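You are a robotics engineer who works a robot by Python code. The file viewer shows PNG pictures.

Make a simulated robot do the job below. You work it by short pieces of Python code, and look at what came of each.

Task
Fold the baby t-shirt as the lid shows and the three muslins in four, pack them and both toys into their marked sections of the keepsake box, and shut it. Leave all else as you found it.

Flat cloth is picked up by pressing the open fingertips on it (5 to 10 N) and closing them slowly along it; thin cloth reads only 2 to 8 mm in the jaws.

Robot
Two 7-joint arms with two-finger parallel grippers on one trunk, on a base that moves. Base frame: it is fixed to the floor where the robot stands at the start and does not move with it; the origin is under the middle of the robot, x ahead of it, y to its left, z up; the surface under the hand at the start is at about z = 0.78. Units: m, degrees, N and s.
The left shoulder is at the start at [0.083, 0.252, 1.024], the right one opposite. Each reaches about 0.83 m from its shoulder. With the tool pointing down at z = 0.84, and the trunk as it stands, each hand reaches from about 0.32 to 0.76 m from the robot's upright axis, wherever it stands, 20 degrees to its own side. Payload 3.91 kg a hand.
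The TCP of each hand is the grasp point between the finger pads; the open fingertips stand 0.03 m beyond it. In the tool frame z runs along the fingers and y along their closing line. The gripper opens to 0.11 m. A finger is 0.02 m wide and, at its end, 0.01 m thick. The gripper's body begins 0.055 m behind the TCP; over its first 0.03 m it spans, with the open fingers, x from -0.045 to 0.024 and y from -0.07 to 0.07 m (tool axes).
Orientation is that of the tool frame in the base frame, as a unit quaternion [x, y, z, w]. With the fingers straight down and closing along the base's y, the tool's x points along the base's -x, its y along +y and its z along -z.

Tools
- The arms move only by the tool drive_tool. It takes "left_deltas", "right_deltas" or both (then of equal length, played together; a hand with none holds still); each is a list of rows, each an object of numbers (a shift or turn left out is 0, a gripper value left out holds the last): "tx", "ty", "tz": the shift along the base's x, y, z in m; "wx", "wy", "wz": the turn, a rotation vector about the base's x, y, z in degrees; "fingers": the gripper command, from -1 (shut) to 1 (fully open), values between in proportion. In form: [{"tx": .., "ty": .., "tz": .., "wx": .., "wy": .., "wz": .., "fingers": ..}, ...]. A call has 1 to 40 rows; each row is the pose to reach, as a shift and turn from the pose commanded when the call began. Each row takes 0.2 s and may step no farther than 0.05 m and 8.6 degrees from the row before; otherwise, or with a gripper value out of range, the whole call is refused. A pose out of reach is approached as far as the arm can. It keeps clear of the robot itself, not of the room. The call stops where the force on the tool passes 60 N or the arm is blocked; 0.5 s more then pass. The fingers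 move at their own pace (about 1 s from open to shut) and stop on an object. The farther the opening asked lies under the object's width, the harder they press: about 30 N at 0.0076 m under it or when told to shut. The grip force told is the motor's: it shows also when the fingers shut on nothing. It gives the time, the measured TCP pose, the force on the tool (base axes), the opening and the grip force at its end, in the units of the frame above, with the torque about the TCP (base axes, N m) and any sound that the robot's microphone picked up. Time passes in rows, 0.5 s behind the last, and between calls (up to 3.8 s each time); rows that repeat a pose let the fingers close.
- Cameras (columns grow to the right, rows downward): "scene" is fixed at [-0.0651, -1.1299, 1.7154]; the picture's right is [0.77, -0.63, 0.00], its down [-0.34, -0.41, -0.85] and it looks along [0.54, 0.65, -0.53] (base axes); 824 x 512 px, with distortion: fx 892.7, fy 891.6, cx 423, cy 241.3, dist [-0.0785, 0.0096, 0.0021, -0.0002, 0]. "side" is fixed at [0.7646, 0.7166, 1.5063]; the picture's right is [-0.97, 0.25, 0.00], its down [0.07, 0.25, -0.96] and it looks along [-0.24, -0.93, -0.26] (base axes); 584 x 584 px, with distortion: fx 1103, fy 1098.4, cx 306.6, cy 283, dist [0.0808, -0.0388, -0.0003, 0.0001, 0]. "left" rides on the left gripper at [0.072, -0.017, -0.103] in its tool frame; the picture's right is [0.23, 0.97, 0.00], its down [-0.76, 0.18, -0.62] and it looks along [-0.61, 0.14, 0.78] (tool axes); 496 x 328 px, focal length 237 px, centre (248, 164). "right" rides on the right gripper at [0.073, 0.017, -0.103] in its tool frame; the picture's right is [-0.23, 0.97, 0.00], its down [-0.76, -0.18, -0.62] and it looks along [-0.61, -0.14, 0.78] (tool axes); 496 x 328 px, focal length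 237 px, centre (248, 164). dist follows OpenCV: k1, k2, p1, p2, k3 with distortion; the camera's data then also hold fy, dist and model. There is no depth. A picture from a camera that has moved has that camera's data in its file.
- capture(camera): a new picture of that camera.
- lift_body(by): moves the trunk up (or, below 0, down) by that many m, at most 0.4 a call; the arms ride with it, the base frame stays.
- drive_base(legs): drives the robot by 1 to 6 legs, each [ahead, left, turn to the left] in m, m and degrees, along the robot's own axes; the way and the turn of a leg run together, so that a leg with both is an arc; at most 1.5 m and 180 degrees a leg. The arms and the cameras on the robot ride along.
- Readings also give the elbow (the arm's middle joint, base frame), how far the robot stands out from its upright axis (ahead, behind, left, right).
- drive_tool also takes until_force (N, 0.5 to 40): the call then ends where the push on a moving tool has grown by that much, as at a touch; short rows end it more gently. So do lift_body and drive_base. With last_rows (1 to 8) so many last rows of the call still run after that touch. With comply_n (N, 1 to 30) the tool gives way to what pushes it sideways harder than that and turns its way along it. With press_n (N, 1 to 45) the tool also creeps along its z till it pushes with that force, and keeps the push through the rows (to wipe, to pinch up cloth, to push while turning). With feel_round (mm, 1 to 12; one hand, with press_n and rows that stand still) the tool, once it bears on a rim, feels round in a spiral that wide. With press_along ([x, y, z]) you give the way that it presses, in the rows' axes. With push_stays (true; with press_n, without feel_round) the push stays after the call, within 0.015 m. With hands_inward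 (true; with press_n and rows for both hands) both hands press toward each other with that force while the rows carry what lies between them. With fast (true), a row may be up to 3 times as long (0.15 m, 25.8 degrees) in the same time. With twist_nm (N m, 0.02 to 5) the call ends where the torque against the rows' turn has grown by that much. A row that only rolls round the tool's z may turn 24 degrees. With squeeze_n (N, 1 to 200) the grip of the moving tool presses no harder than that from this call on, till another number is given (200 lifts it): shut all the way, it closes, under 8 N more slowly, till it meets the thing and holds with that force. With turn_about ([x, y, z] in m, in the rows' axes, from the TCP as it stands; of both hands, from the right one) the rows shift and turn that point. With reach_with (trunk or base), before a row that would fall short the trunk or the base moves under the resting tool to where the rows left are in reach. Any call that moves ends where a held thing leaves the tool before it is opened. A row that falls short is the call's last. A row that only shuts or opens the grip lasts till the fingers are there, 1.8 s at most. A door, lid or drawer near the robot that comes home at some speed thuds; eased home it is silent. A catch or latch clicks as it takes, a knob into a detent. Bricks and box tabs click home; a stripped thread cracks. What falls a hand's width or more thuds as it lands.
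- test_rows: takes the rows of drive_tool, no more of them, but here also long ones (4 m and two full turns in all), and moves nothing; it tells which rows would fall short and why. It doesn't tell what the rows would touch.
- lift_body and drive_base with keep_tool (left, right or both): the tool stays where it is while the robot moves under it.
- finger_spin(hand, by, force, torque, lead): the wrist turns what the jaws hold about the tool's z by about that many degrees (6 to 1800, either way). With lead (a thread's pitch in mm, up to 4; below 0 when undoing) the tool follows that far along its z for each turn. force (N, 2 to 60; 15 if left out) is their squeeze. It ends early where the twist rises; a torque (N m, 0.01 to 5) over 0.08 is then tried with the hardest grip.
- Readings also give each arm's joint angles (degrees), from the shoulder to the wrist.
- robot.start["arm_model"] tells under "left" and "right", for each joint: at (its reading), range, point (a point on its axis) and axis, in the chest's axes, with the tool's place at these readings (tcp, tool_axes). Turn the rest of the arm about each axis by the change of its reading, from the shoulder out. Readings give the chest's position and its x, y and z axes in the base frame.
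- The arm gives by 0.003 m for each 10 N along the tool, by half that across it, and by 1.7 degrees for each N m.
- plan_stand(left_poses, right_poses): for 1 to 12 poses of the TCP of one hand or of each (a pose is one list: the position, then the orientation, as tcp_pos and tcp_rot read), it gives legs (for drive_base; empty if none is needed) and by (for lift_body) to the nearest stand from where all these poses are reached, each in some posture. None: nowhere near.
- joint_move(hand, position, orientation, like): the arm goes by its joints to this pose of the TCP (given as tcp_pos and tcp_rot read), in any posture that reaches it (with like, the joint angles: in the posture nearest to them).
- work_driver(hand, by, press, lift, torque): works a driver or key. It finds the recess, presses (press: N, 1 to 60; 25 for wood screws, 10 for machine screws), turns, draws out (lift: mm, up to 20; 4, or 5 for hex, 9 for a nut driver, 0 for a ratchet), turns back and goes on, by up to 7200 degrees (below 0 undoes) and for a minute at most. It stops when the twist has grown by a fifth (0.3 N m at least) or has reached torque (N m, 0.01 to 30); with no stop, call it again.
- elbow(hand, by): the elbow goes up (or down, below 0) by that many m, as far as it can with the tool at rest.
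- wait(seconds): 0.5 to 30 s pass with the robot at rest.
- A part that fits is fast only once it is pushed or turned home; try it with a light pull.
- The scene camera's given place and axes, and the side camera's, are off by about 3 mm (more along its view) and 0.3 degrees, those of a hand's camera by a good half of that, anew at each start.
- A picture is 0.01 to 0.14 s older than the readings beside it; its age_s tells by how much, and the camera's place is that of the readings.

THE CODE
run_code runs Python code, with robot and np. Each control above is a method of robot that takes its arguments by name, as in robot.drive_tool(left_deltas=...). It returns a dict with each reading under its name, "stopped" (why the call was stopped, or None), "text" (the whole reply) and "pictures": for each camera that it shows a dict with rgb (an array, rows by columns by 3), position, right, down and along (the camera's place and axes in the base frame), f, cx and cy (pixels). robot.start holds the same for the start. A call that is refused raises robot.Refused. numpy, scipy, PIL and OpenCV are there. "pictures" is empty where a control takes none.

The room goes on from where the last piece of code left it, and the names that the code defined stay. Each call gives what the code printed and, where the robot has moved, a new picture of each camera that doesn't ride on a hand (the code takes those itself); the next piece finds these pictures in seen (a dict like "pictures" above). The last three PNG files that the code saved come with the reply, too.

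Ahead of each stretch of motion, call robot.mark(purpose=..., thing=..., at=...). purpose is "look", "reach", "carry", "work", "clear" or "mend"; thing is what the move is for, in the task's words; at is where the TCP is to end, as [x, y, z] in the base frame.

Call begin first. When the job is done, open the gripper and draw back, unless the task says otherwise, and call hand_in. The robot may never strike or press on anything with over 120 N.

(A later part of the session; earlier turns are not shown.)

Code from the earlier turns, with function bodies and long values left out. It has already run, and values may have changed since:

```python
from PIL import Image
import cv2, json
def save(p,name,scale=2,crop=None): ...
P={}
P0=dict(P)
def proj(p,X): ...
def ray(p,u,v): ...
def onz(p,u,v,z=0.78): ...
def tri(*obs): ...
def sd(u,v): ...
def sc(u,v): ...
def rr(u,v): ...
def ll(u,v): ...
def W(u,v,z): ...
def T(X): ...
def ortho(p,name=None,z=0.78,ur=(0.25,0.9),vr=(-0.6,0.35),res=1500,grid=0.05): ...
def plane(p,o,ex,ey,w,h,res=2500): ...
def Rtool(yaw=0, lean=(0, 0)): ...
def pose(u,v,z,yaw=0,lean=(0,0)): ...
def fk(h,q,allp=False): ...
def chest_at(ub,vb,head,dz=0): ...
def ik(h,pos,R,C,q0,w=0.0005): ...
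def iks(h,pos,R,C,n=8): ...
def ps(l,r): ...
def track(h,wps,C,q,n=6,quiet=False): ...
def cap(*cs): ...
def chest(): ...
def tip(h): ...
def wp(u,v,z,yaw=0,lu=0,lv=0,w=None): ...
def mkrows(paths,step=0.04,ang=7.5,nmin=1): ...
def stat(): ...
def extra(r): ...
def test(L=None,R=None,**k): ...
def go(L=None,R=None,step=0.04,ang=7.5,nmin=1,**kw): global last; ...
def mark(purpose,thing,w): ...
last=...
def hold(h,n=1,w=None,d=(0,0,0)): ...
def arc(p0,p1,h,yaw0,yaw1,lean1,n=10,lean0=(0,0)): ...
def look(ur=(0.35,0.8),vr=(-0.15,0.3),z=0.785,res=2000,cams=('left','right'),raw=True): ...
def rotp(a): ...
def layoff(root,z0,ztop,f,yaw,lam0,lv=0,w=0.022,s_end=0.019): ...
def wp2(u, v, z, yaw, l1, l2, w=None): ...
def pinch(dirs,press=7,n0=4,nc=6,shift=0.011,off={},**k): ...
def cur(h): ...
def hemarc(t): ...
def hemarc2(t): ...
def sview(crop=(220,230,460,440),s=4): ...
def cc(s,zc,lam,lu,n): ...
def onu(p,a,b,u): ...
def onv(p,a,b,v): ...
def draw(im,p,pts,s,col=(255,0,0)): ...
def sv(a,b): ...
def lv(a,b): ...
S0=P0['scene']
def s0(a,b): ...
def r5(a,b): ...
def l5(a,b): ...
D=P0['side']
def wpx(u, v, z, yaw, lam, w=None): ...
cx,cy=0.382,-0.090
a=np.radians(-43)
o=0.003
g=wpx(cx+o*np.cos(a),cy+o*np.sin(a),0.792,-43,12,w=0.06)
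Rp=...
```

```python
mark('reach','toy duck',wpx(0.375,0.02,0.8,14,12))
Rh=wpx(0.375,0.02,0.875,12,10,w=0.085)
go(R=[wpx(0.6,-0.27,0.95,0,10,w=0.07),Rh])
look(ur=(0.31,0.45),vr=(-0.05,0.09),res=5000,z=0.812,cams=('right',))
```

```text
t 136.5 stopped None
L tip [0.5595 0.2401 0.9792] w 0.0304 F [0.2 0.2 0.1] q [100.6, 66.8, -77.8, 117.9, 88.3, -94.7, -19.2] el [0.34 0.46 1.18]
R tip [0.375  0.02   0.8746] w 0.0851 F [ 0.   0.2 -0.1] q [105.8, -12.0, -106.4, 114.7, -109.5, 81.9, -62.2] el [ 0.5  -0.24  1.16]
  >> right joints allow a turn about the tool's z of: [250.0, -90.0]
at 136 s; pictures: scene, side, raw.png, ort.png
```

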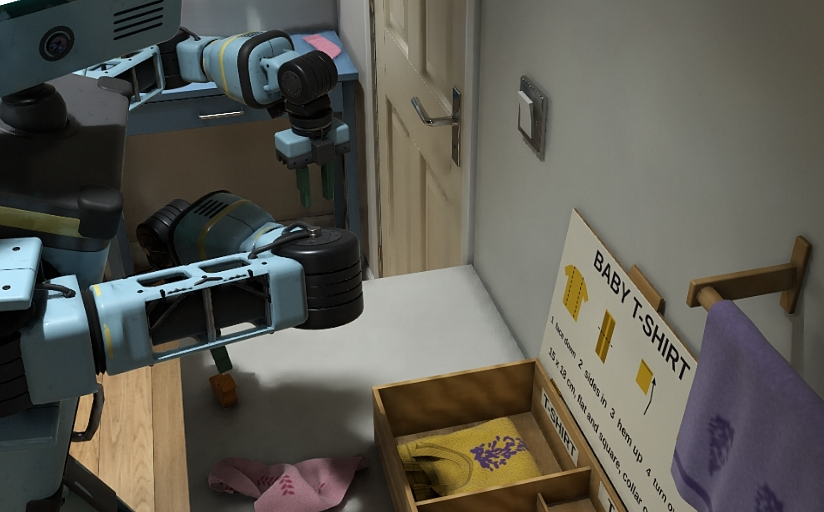

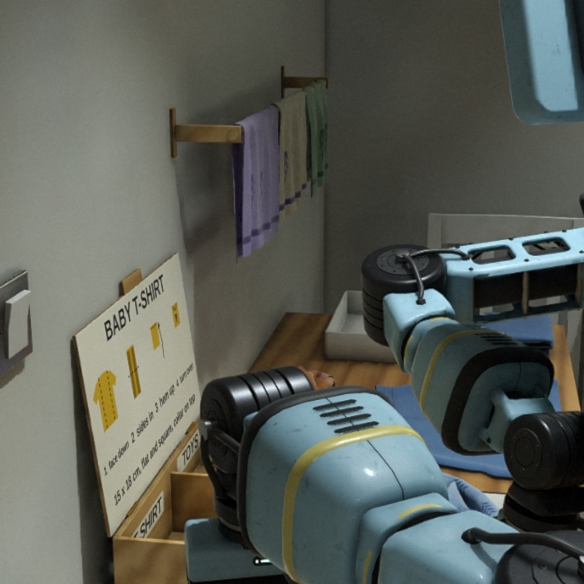

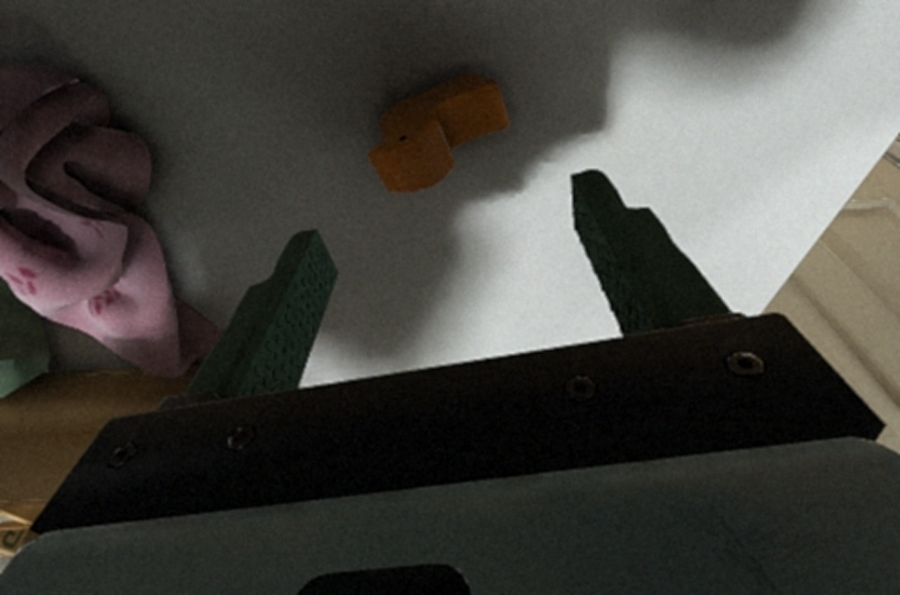

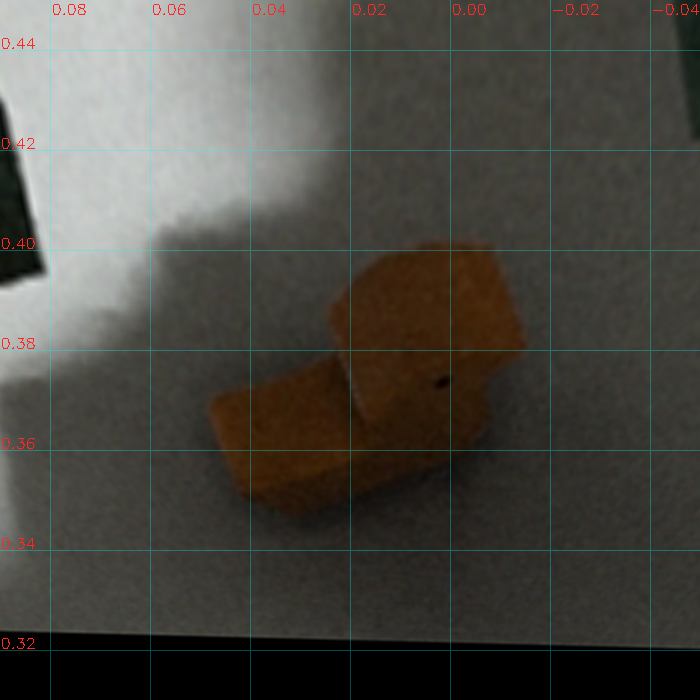

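```python
a=np.radians(20);cx,cy=0.373+0.004*np.cos(a),0.018+0.004*np.sin(a)
g=wpx(cx,cy,0.795,20,12,w=0.08)
go(R=[wpx(cx-0.003,cy,0.84,20,12,w=0.08),dict(g,n=3),dict(g,w=0.053,n=5)])
print(last['right_finger_force'])
mark('carry','toy duck',wpx(0.789,-0.398,0.84,0,12))
go(R=[dict(wpx(cx+0.01,cy-0.005,0.85,20,12),n=3)])
cap('right');save(P['right'],'r0.png',1.6)
```

```text
t 139.1 stopped None
L tip [0.5596 0.2399 0.9791] w 0.0304 F [ 0.3 -0.1 -0.1] q [100.6, 66.8, -77.8, 117.9, 88.3, -94.6, -19.2] el [0.34 0.46 1.18]
R tip [0.3773 0.0193 0.7952] w 0.0605 F [ 0.2  0.3 -0.5] q [99.9, -13.8, -118.0, 109.7, -120.7, 74.6, -67.3] el [ 0.49 -0.23  1.12]
  >> left_mean force: [0.21, -0.15, -0.07]
  >> right_mean force: [0.29, 0.18, -0.44]
  >> right joints allow a turn about the tool's z of: [280.0, -30.0]
29.7
t 140.1 stopped None
L tip [0.5596 0.2399 0.979 ] w 0.0304 F [ 0.2  0.1 -0.1] q [100.6, 66.8, -77.8, 117.9, 88.3, -94.6, -19.2] el [0.34 0.46 1.18]
R tip [0.3865 0.0142 0.8503] w 0.0605 F [ 0.2 -0.2 -0.7] q [105.7, -11.0, -111.3, 115.1, -115.0, 77.7, -68.3] el [ 0.5  -0.25  1.16]
  >> right joints allow a turn about the tool's z of: [270.0, -70.0]
at 140 s; pictures: scene, side, r0.png
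```

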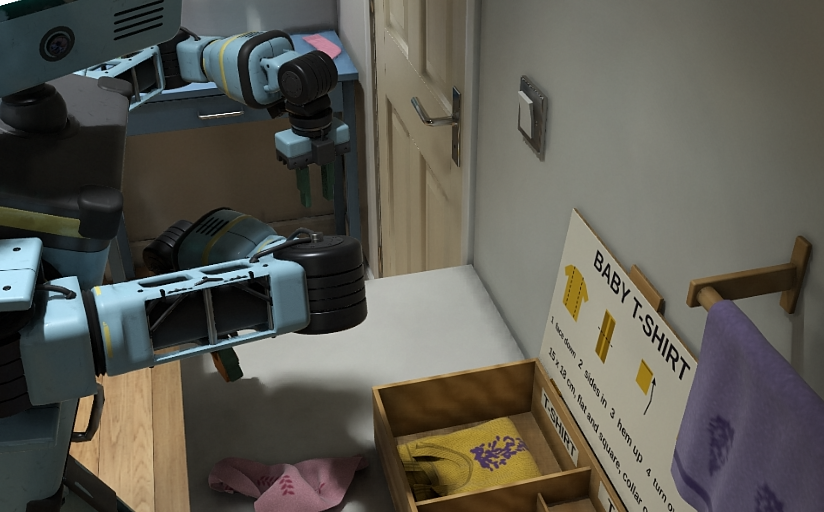

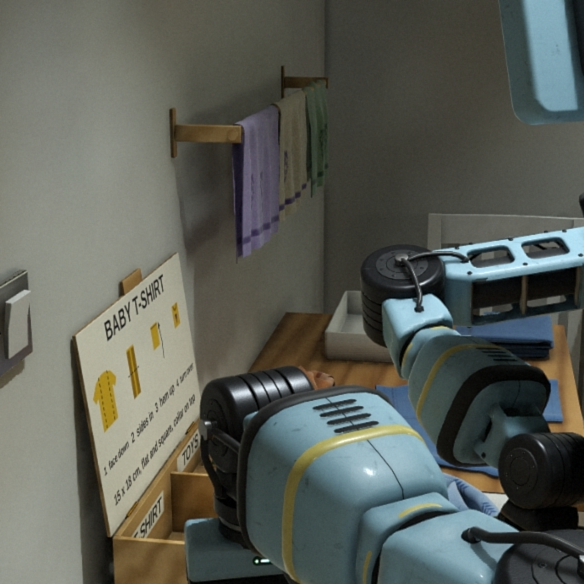

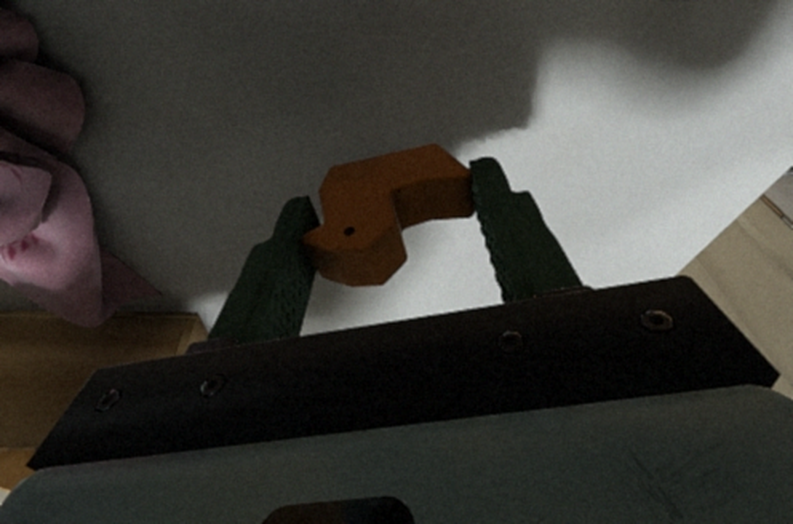

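```python
go(R=[wpx(0.47,-0.1,0.93,14,12),wpx(0.68,-0.33,0.945,2,12),wpx(0.772,-0.396,0.905,0,12),dict(wpx(0.787,-0.398,0.872,0,12),n=2),dict(wpx(0.789,-0.398,0.8412,0,12),n=4)])
if last['stopped'] is None and abs(last['right_ft_force'][2])<12:
    mark('clear','toy duck',wpx(0.74,-0.39,0.94,0,12))
    go(R=[dict(wpx(0.789,-0.398,0.8412,0,12,w=0.069),n=2),dict(wpx(0.779,-0.398,0.89,0,12),n=2),wpx(0.72,-0.385,0.94,0,10)])
cap('right');save(P['right'],'r0.png',1.6)
```

```text
t 144.9 stopped None
L tip [0.559  0.24   0.9793] w 0.0304 F [ 0.  -0.1  0. ] q [100.8, 66.8, -77.7, 118.0, 88.4, -94.8, -19.1] el [0.34 0.46 1.17]
R tip [ 0.7893 -0.3979  0.8415] w 0.0605 F [-1.1 -0.8  5.1] q [105.2, 34.5, -107.3, 62.2, -90.5, 59.3, -150.5] el [ 0.47 -0.5   1.16]
  >> right joints allow a turn about the tool's z of: [320.0, -20.0]
t 147.0 stopped None
L tip [0.5595 0.24   0.979 ] w 0.0304 F [ 0.3  0.1 -0.4] q [100.8, 66.8, -77.7, 118.0, 88.4, -94.8, -19.2] el [0.34 0.46 1.17]
R tip [ 0.72   -0.3854  0.9399] w 0.0684 F [ 0.  -0.1 -0.4] q [117.0, 46.0, -106.4, 88.1, -91.8, 71.3, -137.3] el [ 0.43 -0.56  1.21]
  >> right joints allow a turn about the tool's z of: [310.0, -30.0]
at 147 s; pictures: scene, side, r0.png
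```

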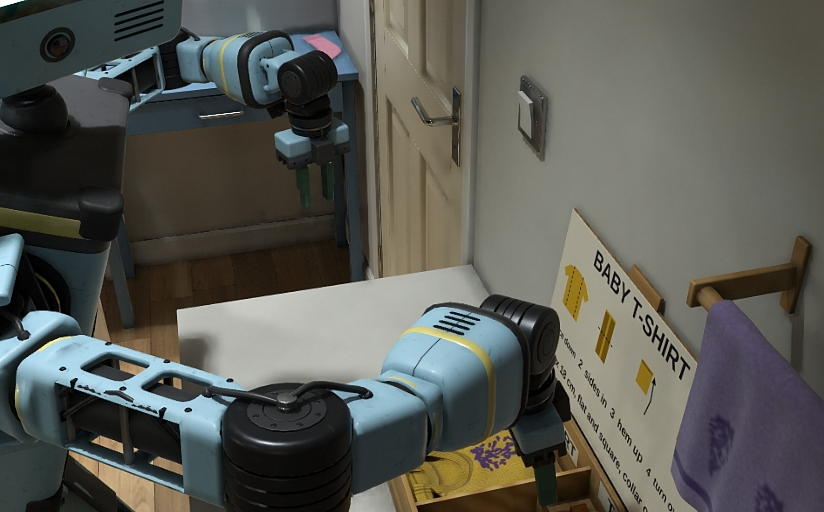

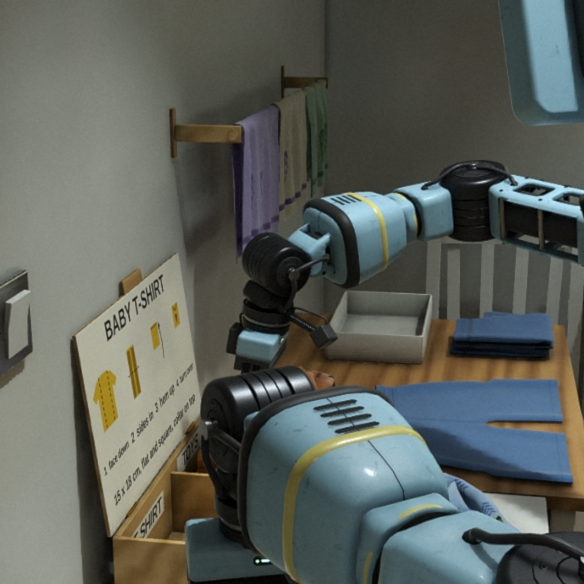

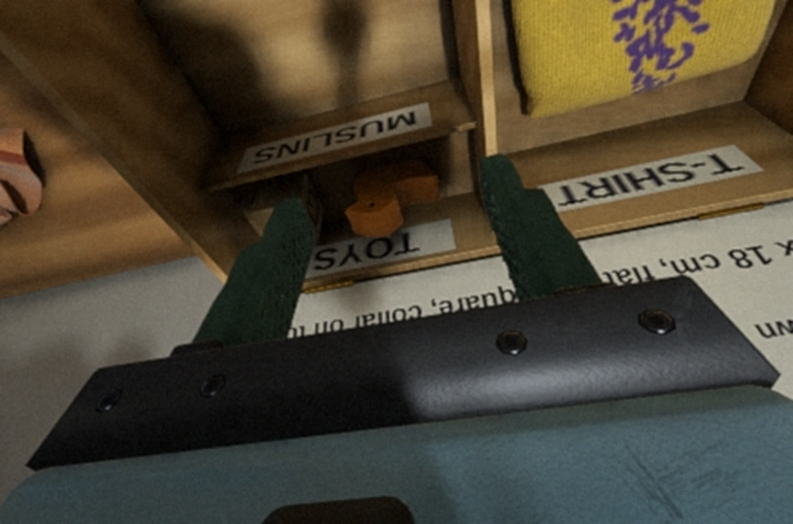

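```python
Rh=wp(0.50,-0.145,0.925,-70,0,0,w=0.04)
mark('reach','pink muslin',wp(0.54,-0.16,0.79,-90))
go(R=[wp(0.6,-0.26,0.95,-35,-4,0,w=0.05),Rh])
look(ur=(0.3,0.6),vr=(-0.36,-0.06),res=3000,z=0.783,cams=('right',));save(P0['scene'],'s.png',6,crop=(195,430,395,512))
```

```text
t 149.4 stopped None
L tip [0.5596 0.2402 0.9791] w 0.0304 F [-0.1  0.2  0.1] q [100.8, 66.8, -77.7, 118.0, 88.4, -94.8, -19.1] el [0.34 0.46 1.17]
R tip [ 0.5001 -0.1443  0.9243] w 0.0416 F [0.  0.2 0.4] q [116.7, 23.1, -105.7, 119.7, -91.6, 75.6, -14.2] el [ 0.5  -0.44  1.22]
  >> right joints allow a turn about the tool's z of: [180.0, -150.0]
at 149 s; pictures: scene, side, raw.png, ort.png, s.png
```

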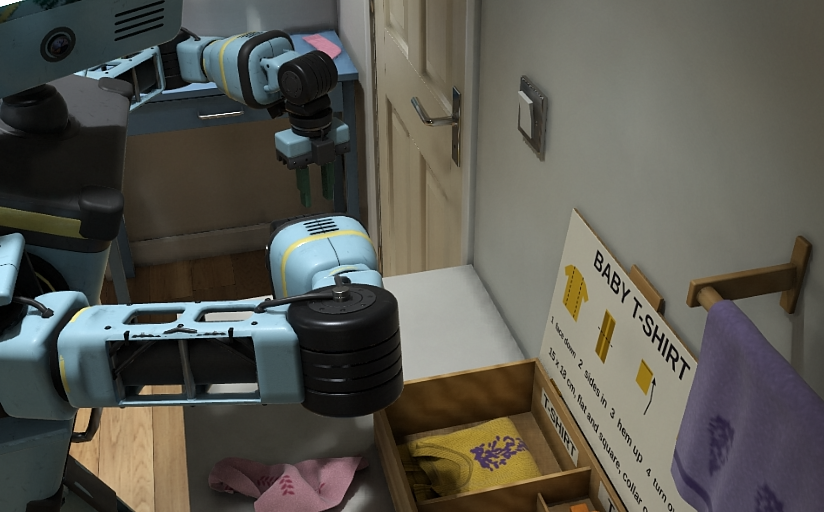

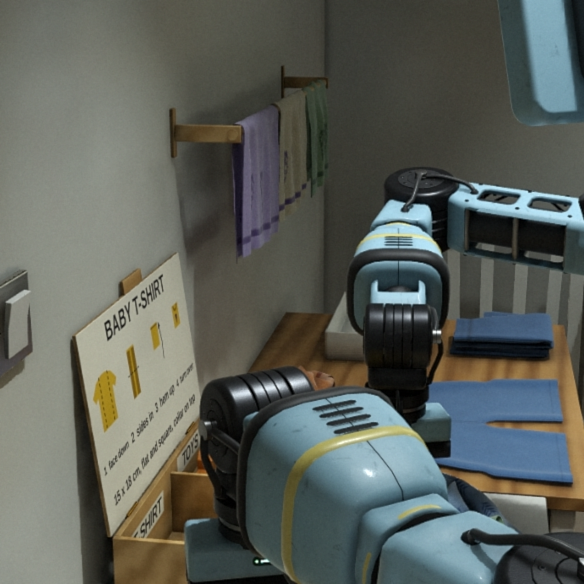

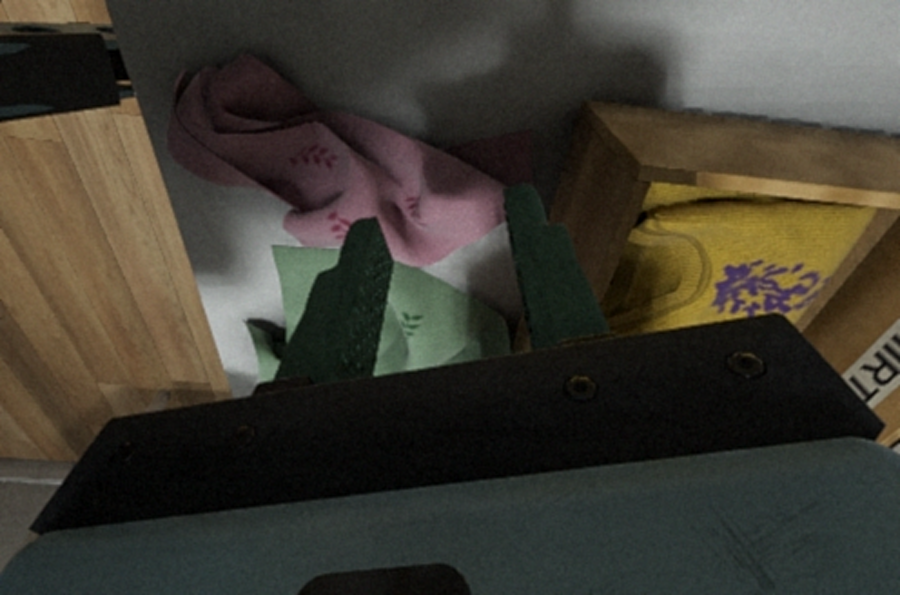

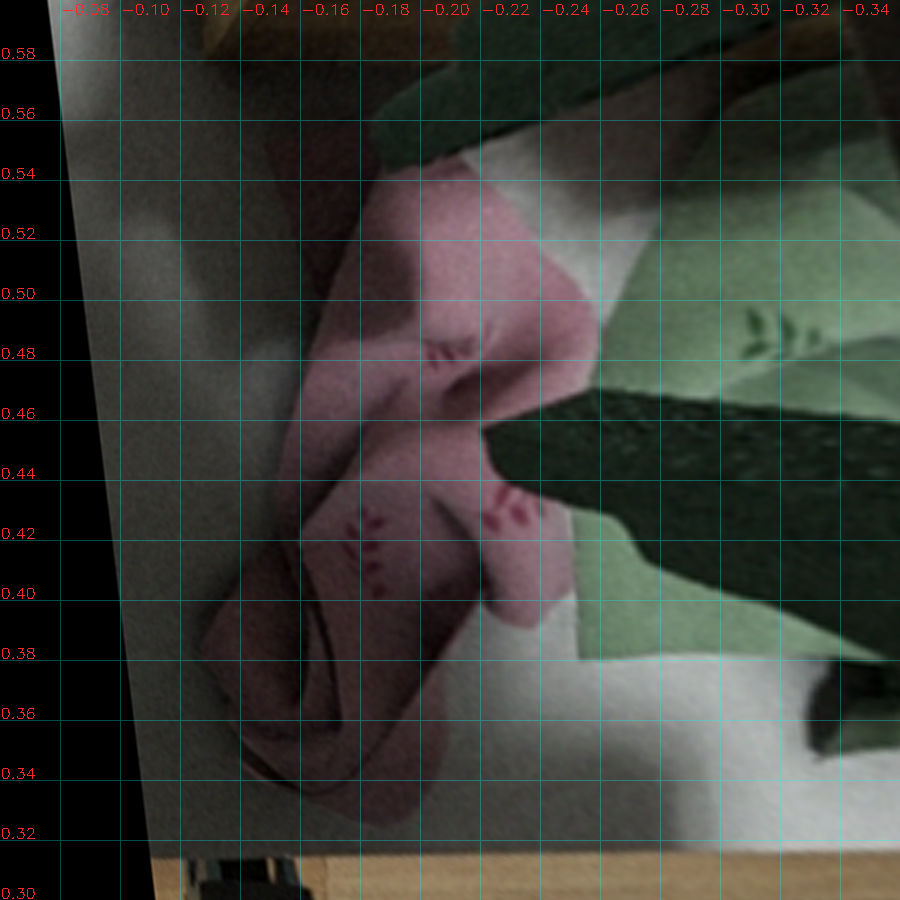

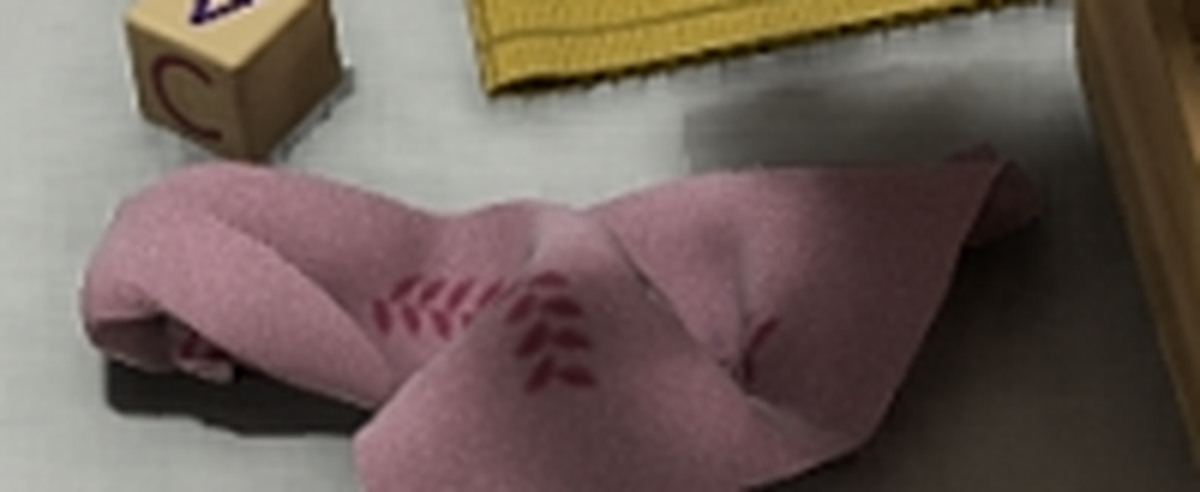

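```python
Rh=wpx(0.532,-0.157,0.835,-32,15,w=0.024)
go(R=[Rh])
def bright(im,g=0.6): return (255*(im/255.)**g).astype(np.uint8)
def look(ur=(0.35,0.8),vr=(-0.15,0.3),z=0.785,res=2000,cams=('left','right'),raw=True,g=0.7,grid=0.02):
    cap(*cams);hc=[c for c in cams if c in('left','right')]
    if raw and hc: Image.fromarray(bright(np.hstack([cv2.resize(P[c]['rgb'],(992,656),interpolation=cv2.INTER_CUBIC) for c in hc]),g)).save('raw.png')
    Image.fromarray(bright(np.hstack([ortho(P[c],z=z,ur=ur,vr=vr,res=res,grid=grid) for c in cams]),g)).save('ort.png')
look(ur=(0.46,0.6),vr=(-0.25,-0.1),res=5000,z=0.783,cams=('right',),grid=0.01)
```

```text
t 151.0 stopped None
L tip [0.5597 0.24   0.9791] w 0.0304 F [-0.1  0.   0.2] q [100.8, 66.8, -77.7, 118.0, 88.4, -94.8, -19.1] el [0.34 0.46 1.17]
R tip [ 0.5321 -0.1569  0.8351] w 0.0238 F [0.5 0.4 0.3] q [112.2, 14.6, -119.1, 114.8, -112.2, 74.4, -42.0] el [ 0.51 -0.4   1.19]
  >> right joints allow a turn about the tool's z of: [240.0, -140.0]
at 151 s; pictures: scene, side, raw.png, ort.png
```

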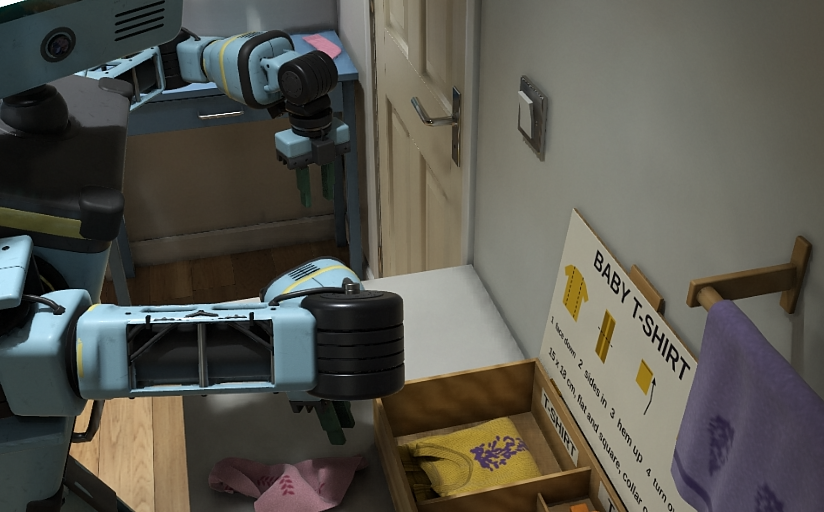

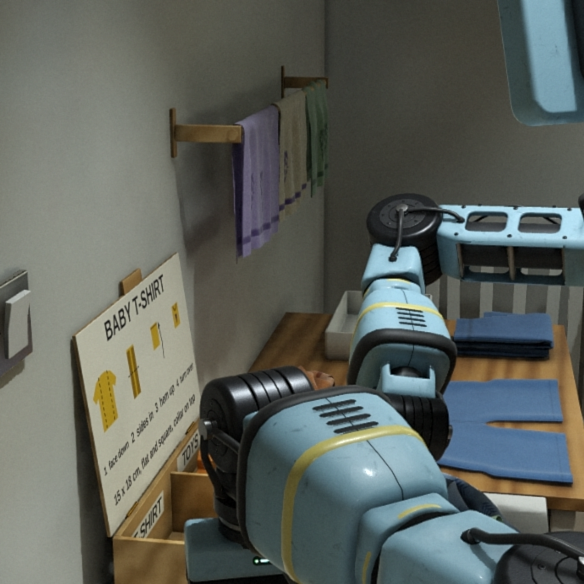

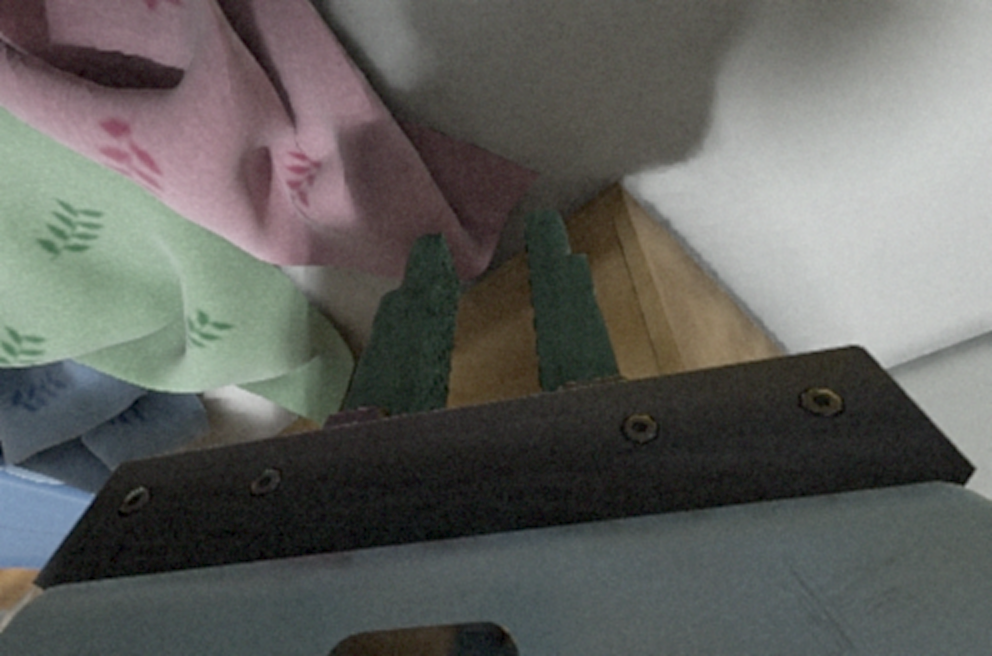

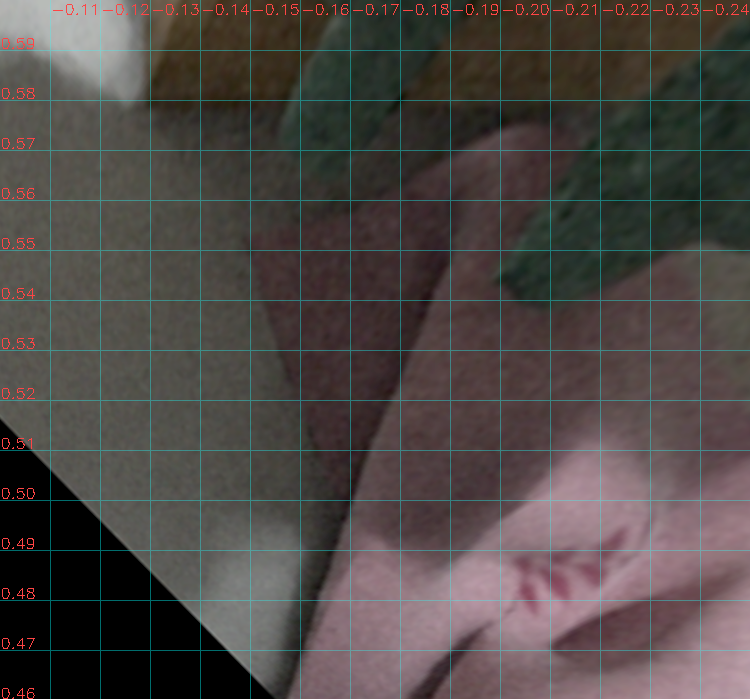

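```python
go(R=[wpx(0.544,-0.165,0.81,-30,14),dict(wpx(0.5465,-0.169,0.788,-30,14),n=3)])
pinch({'R':(-0.5,-0.866)},press=6,shift=0.006)
cap('right');save(P['right'],'r0.png',1.6)
```

```text
t 152.1 stopped None
L tip [0.5598 0.2398 0.9791] w 0.0304 F [0. 0. 0.] q [100.8, 66.8, -77.6, 118.0, 88.4, -94.8, -19.1] el [0.34 0.46 1.17]
R tip [ 0.546  -0.1688  0.7881] w 0.0238 F [0.4 0.4 0.4] q [108.2, 15.4, -123.0, 109.3, -116.2, 68.6, -46.2] el [ 0.51 -0.4   1.16]
  >> right joints allow a turn about the tool's z of: [260.0, -130.0]
t 154.9 stopped None
L tip [0.5593 0.2399 0.9791] w 0.0304 F [ 0.1 -0.2  0.2] q [100.8, 66.8, -77.6, 118.0, 88.4, -94.8, -19.1] el [0.34 0.46 1.17]
R tip [ 0.5436 -0.1741  0.7843] w 0.0 F [0.2 0.3 4.9] q [108.1, 15.9, -123.4, 109.9, -116.7, 68.8, -46.0] el [ 0.51 -0.41  1.16]
  >> left_mean force: [-0.01, -0.1, 0.13]
  >> right_mean force: [0.42, 0.15, 6.38]
  >> right joints allow a turn about the tool's z of: [260.0, -140.0]
at 155 s; pictures: scene, side, r0.png
```

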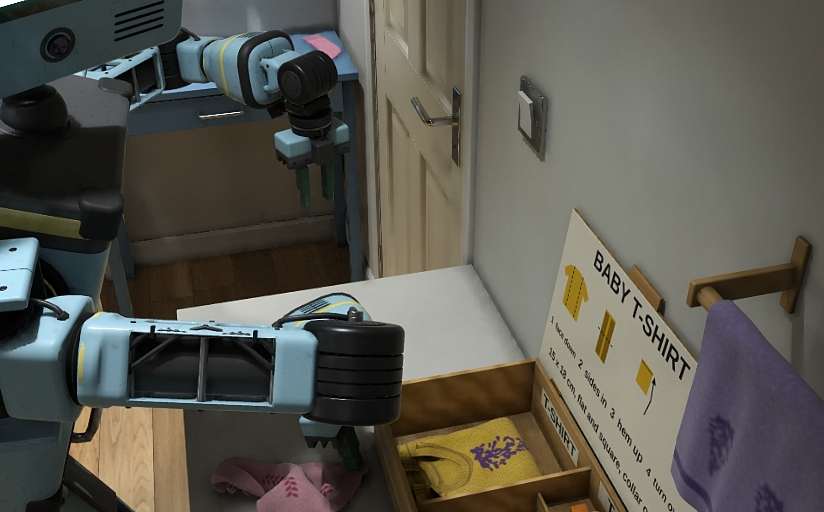

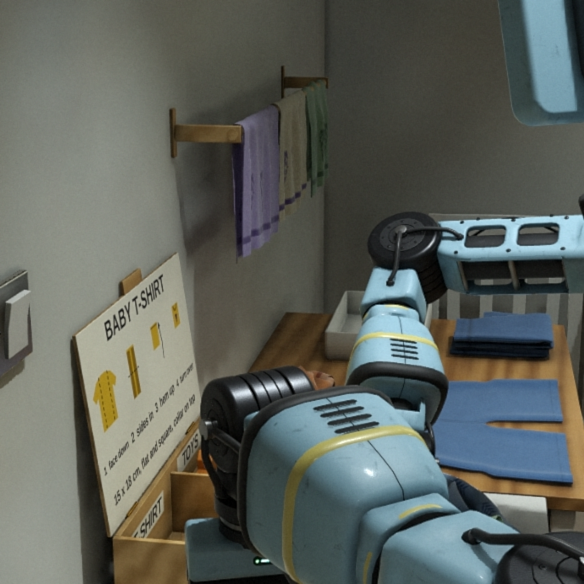

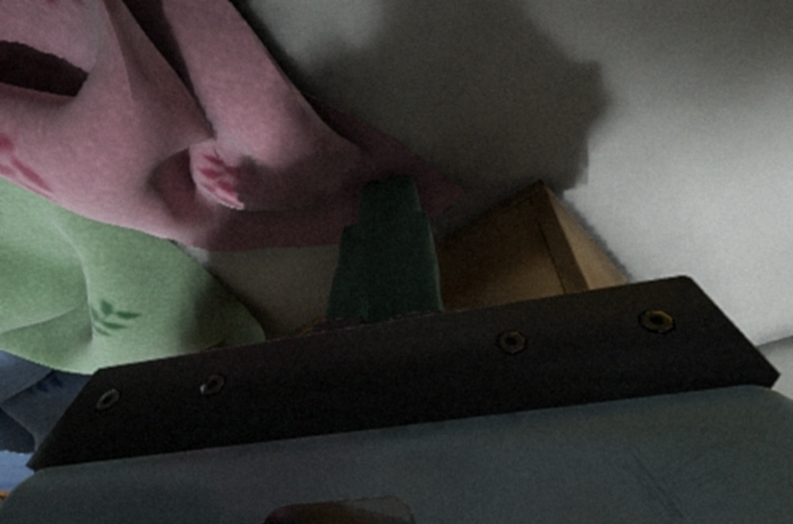

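```python
mark('mend','pink muslin',wpx(0.545,-0.16,0.785,-30,14))
go(R=[dict(wpx(0.542,-0.172,0.80,-30,14),n=1),dict(wpx(0.538,-0.160,0.822,-30,14,w=0.022),n=2)])
look(ur=(0.46,0.6),vr=(-0.25,-0.1),res=5000,z=0.783,cams=('right',),grid=0.01)
```

```text
t 155.9 stopped None
L tip [0.5595 0.24   0.9792] w 0.0304 F [-0.  -0.2  0.1] q [100.8, 66.8, -77.6, 118.0, 88.4, -94.8, -19.1] el [0.34 0.46 1.17]
R tip [ 0.5382 -0.16    0.8218] w 0.0216 F [ 0.2  0.4 -0.1] q [111.3, 15.5, -120.2, 113.2, -113.1, 71.6, -45.3] el [ 0.51 -0.4   1.18]
  >> right joints allow a turn about the tool's z of: [250.0, -130.0]
at 156 s; pictures: scene, side, raw.png, ort.png
```

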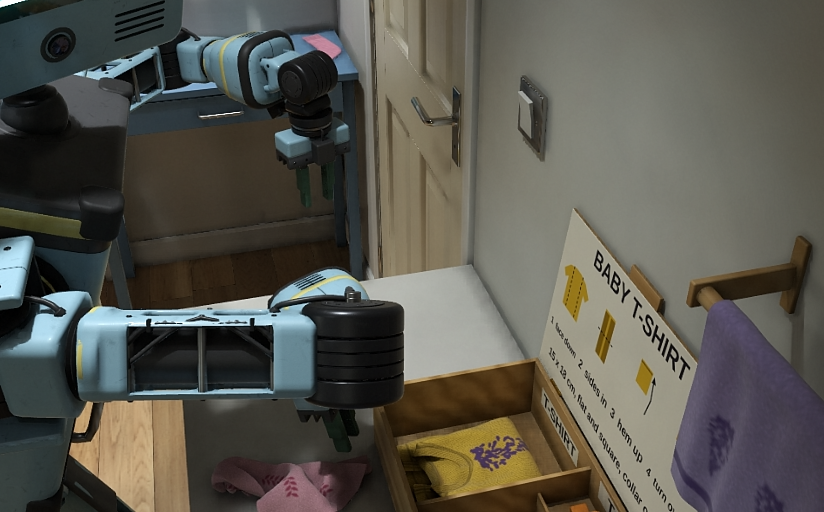

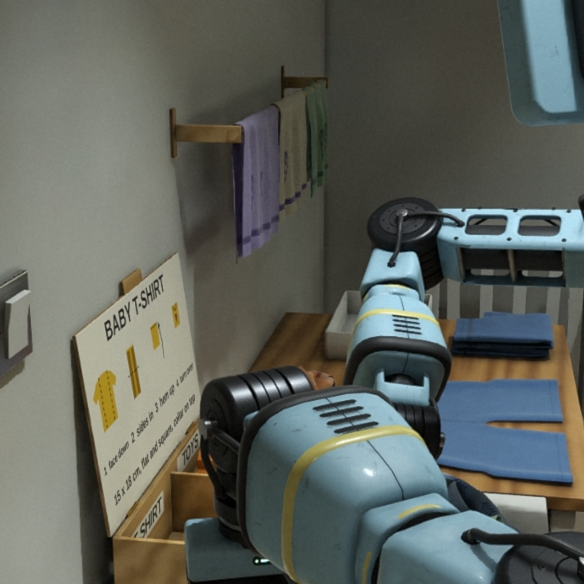

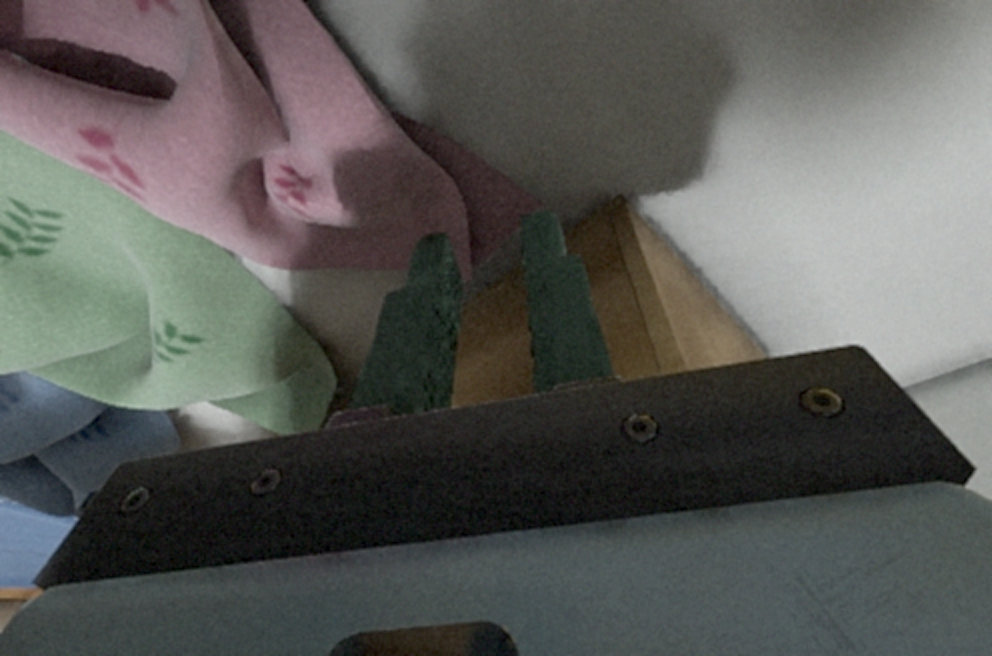

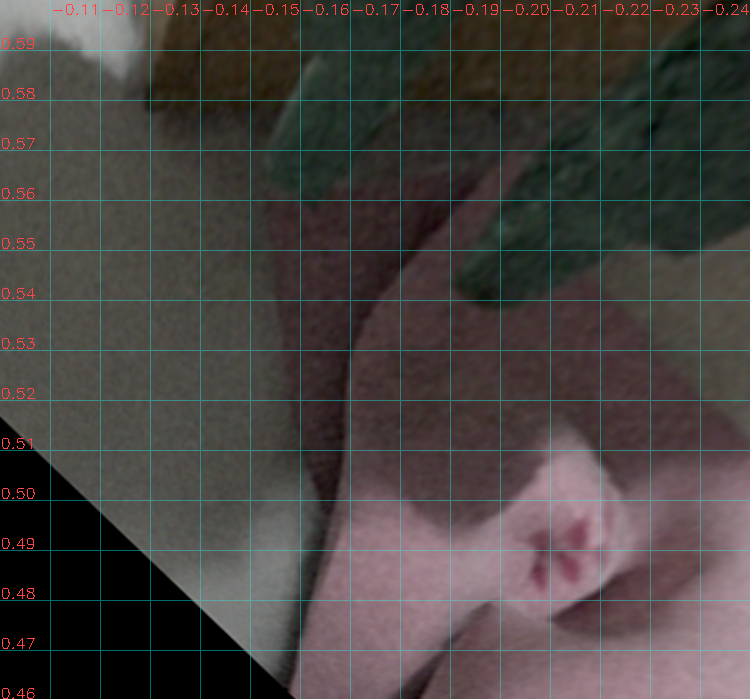

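```python
go(R=[dict(wpx(0.551,-0.158,0.81,-12,21,w=0.003),n=2),dict(wpx(0.558,-0.160,0.789,-10,22),n=2)])
mark('work','pink muslin',wpx(0.52,-0.06,0.786,-10,22))
go(R=[hold('R',3),hold('R',9,None,(-0.03,0.105,0))],press_n=3,press_along=[0,0,-1])
look(ur=(0.32,0.6),vr=(-0.28,0.02),res=3000,z=0.783,cams=('right',),grid=0.02)
```

```text
t 157.4 stopped None
L tip [0.5596 0.2399 0.9793] w 0.0304 F [-0.1 -0.3  0.1] q [100.8, 66.8, -77.6, 118.0, 88.4, -94.8, -19.1] el [0.34 0.46 1.17]
R tip [ 0.5573 -0.1603  0.7889] w 0.0037 F [ 0.7  0.7 -0.6] q [109.7, 13.7, -127.4, 112.9, -129.0, 67.1, -55.0] el [ 0.51 -0.4   1.17]
  >> right joints allow a turn about the tool's z of: [270.0, -130.0]
t 160.2 stopped None
L tip [0.5595 0.2401 0.9791] w 0.0304 F [-0.1 -0.2  0. ] q [100.8, 66.8, -77.6, 118.0, 88.4, -94.8, -19.1] el [0.34 0.46 1.17]
R tip [ 0.5271 -0.0553  0.7867] w 0.002 F [ 0.7 -0.2  2. ] q [104.6, -2.3, -121.5, 103.1, -124.0, 73.8, -51.8] el [ 0.51 -0.3   1.14]
  >> right joints allow a turn about the tool's z of: [260.0, -110.0]
at 160 s; pictures: scene, side, raw.png, ort.png
```

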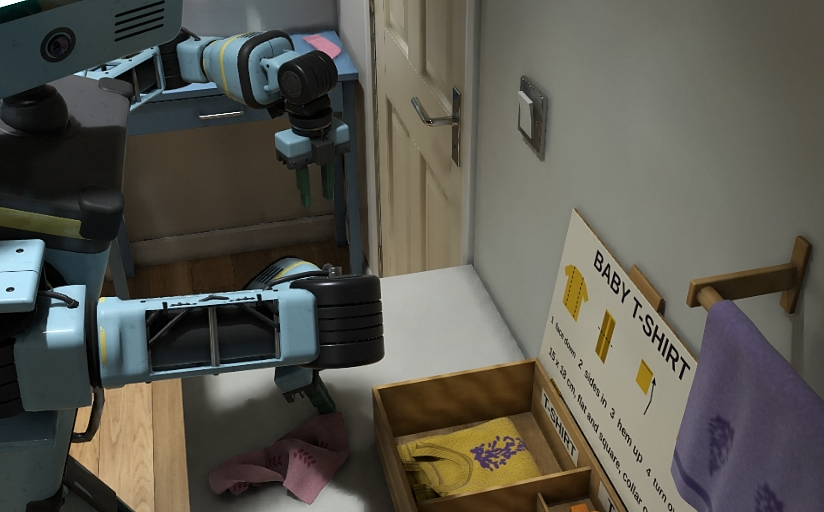

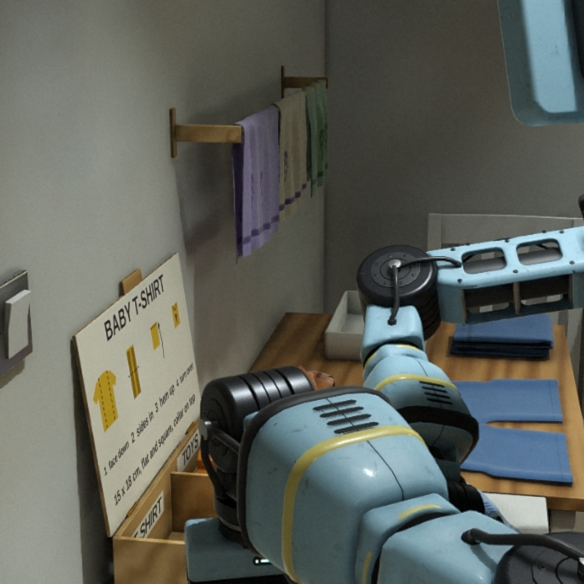

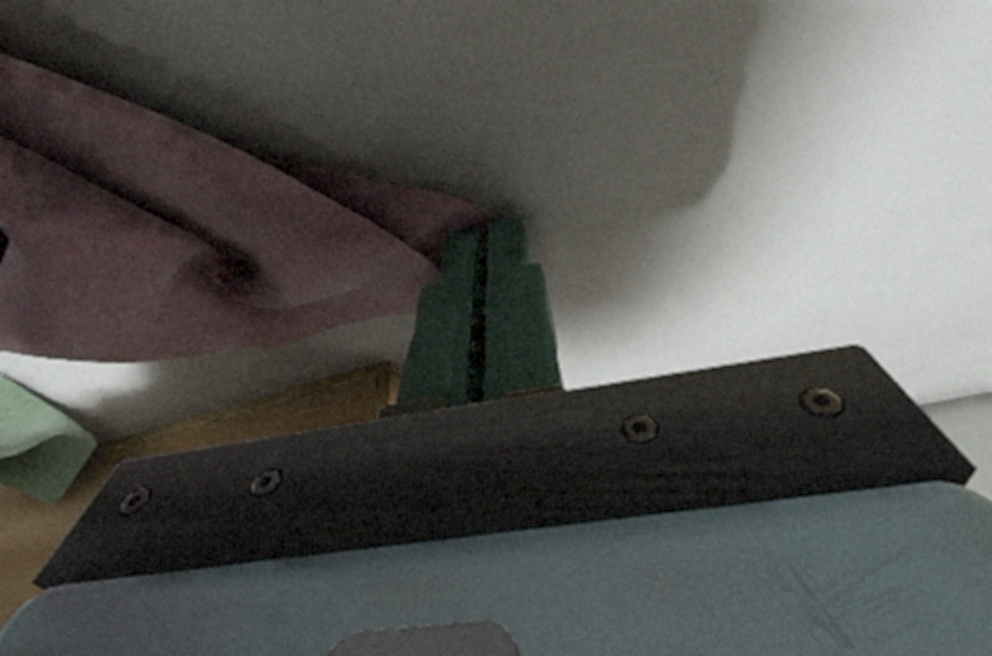

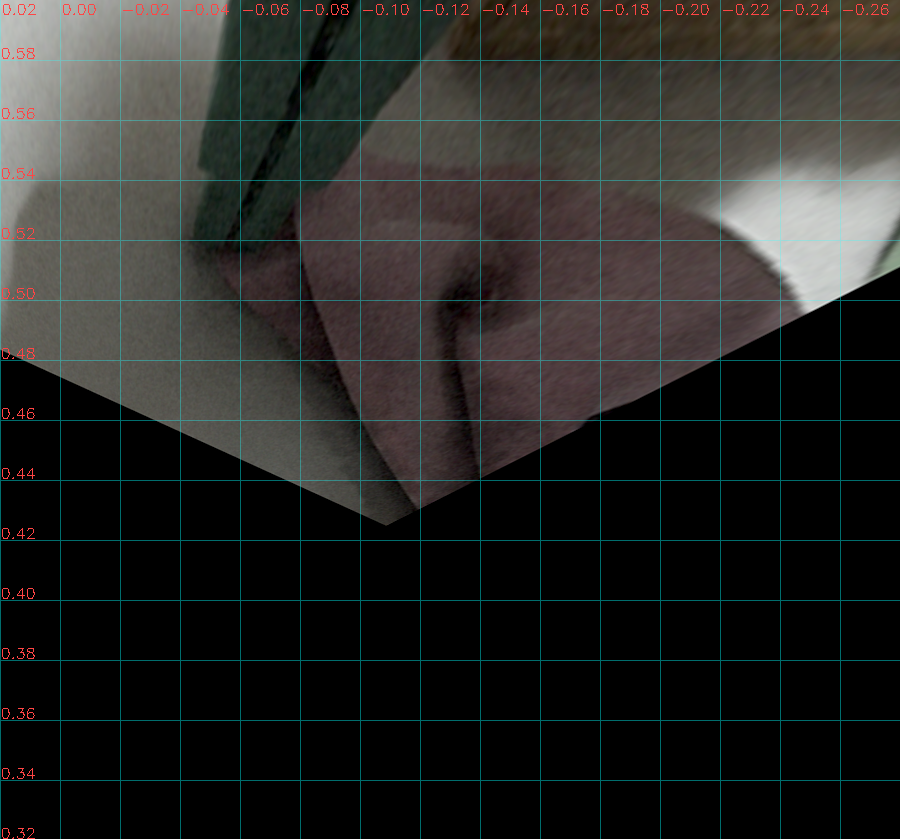

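```python
go(R=[dict(wpx(0.522,-0.05,0.797,-8,17),n=1),dict(wpx(0.517,-0.04,0.81,0,2),n=2)])
look(ur=(0.43,0.58),vr=(-0.16,0.0),res=5000,z=0.782,cams=('right',),grid=0.01)
```

```text
t 161.4 stopped None
L tip [0.5597 0.24   0.9791] w 0.0304 F [-0.  -0.2  0.1] q [100.8, 66.8, -77.6, 118.0, 88.4, -94.8, -19.1] el [0.34 0.46 1.17]
R tip [ 0.5169 -0.0398  0.8094] w 0.002 F [0.  0.2 0.1] q [105.3, 1.9, -113.5, 96.3, -100.1, 67.4, -82.5] el [ 0.52 -0.32  1.15]
  >> right joints allow a turn about the tool's z of: [290.0, -90.0]
at 161 s; pictures: scene, side, raw.png, ort.png
```

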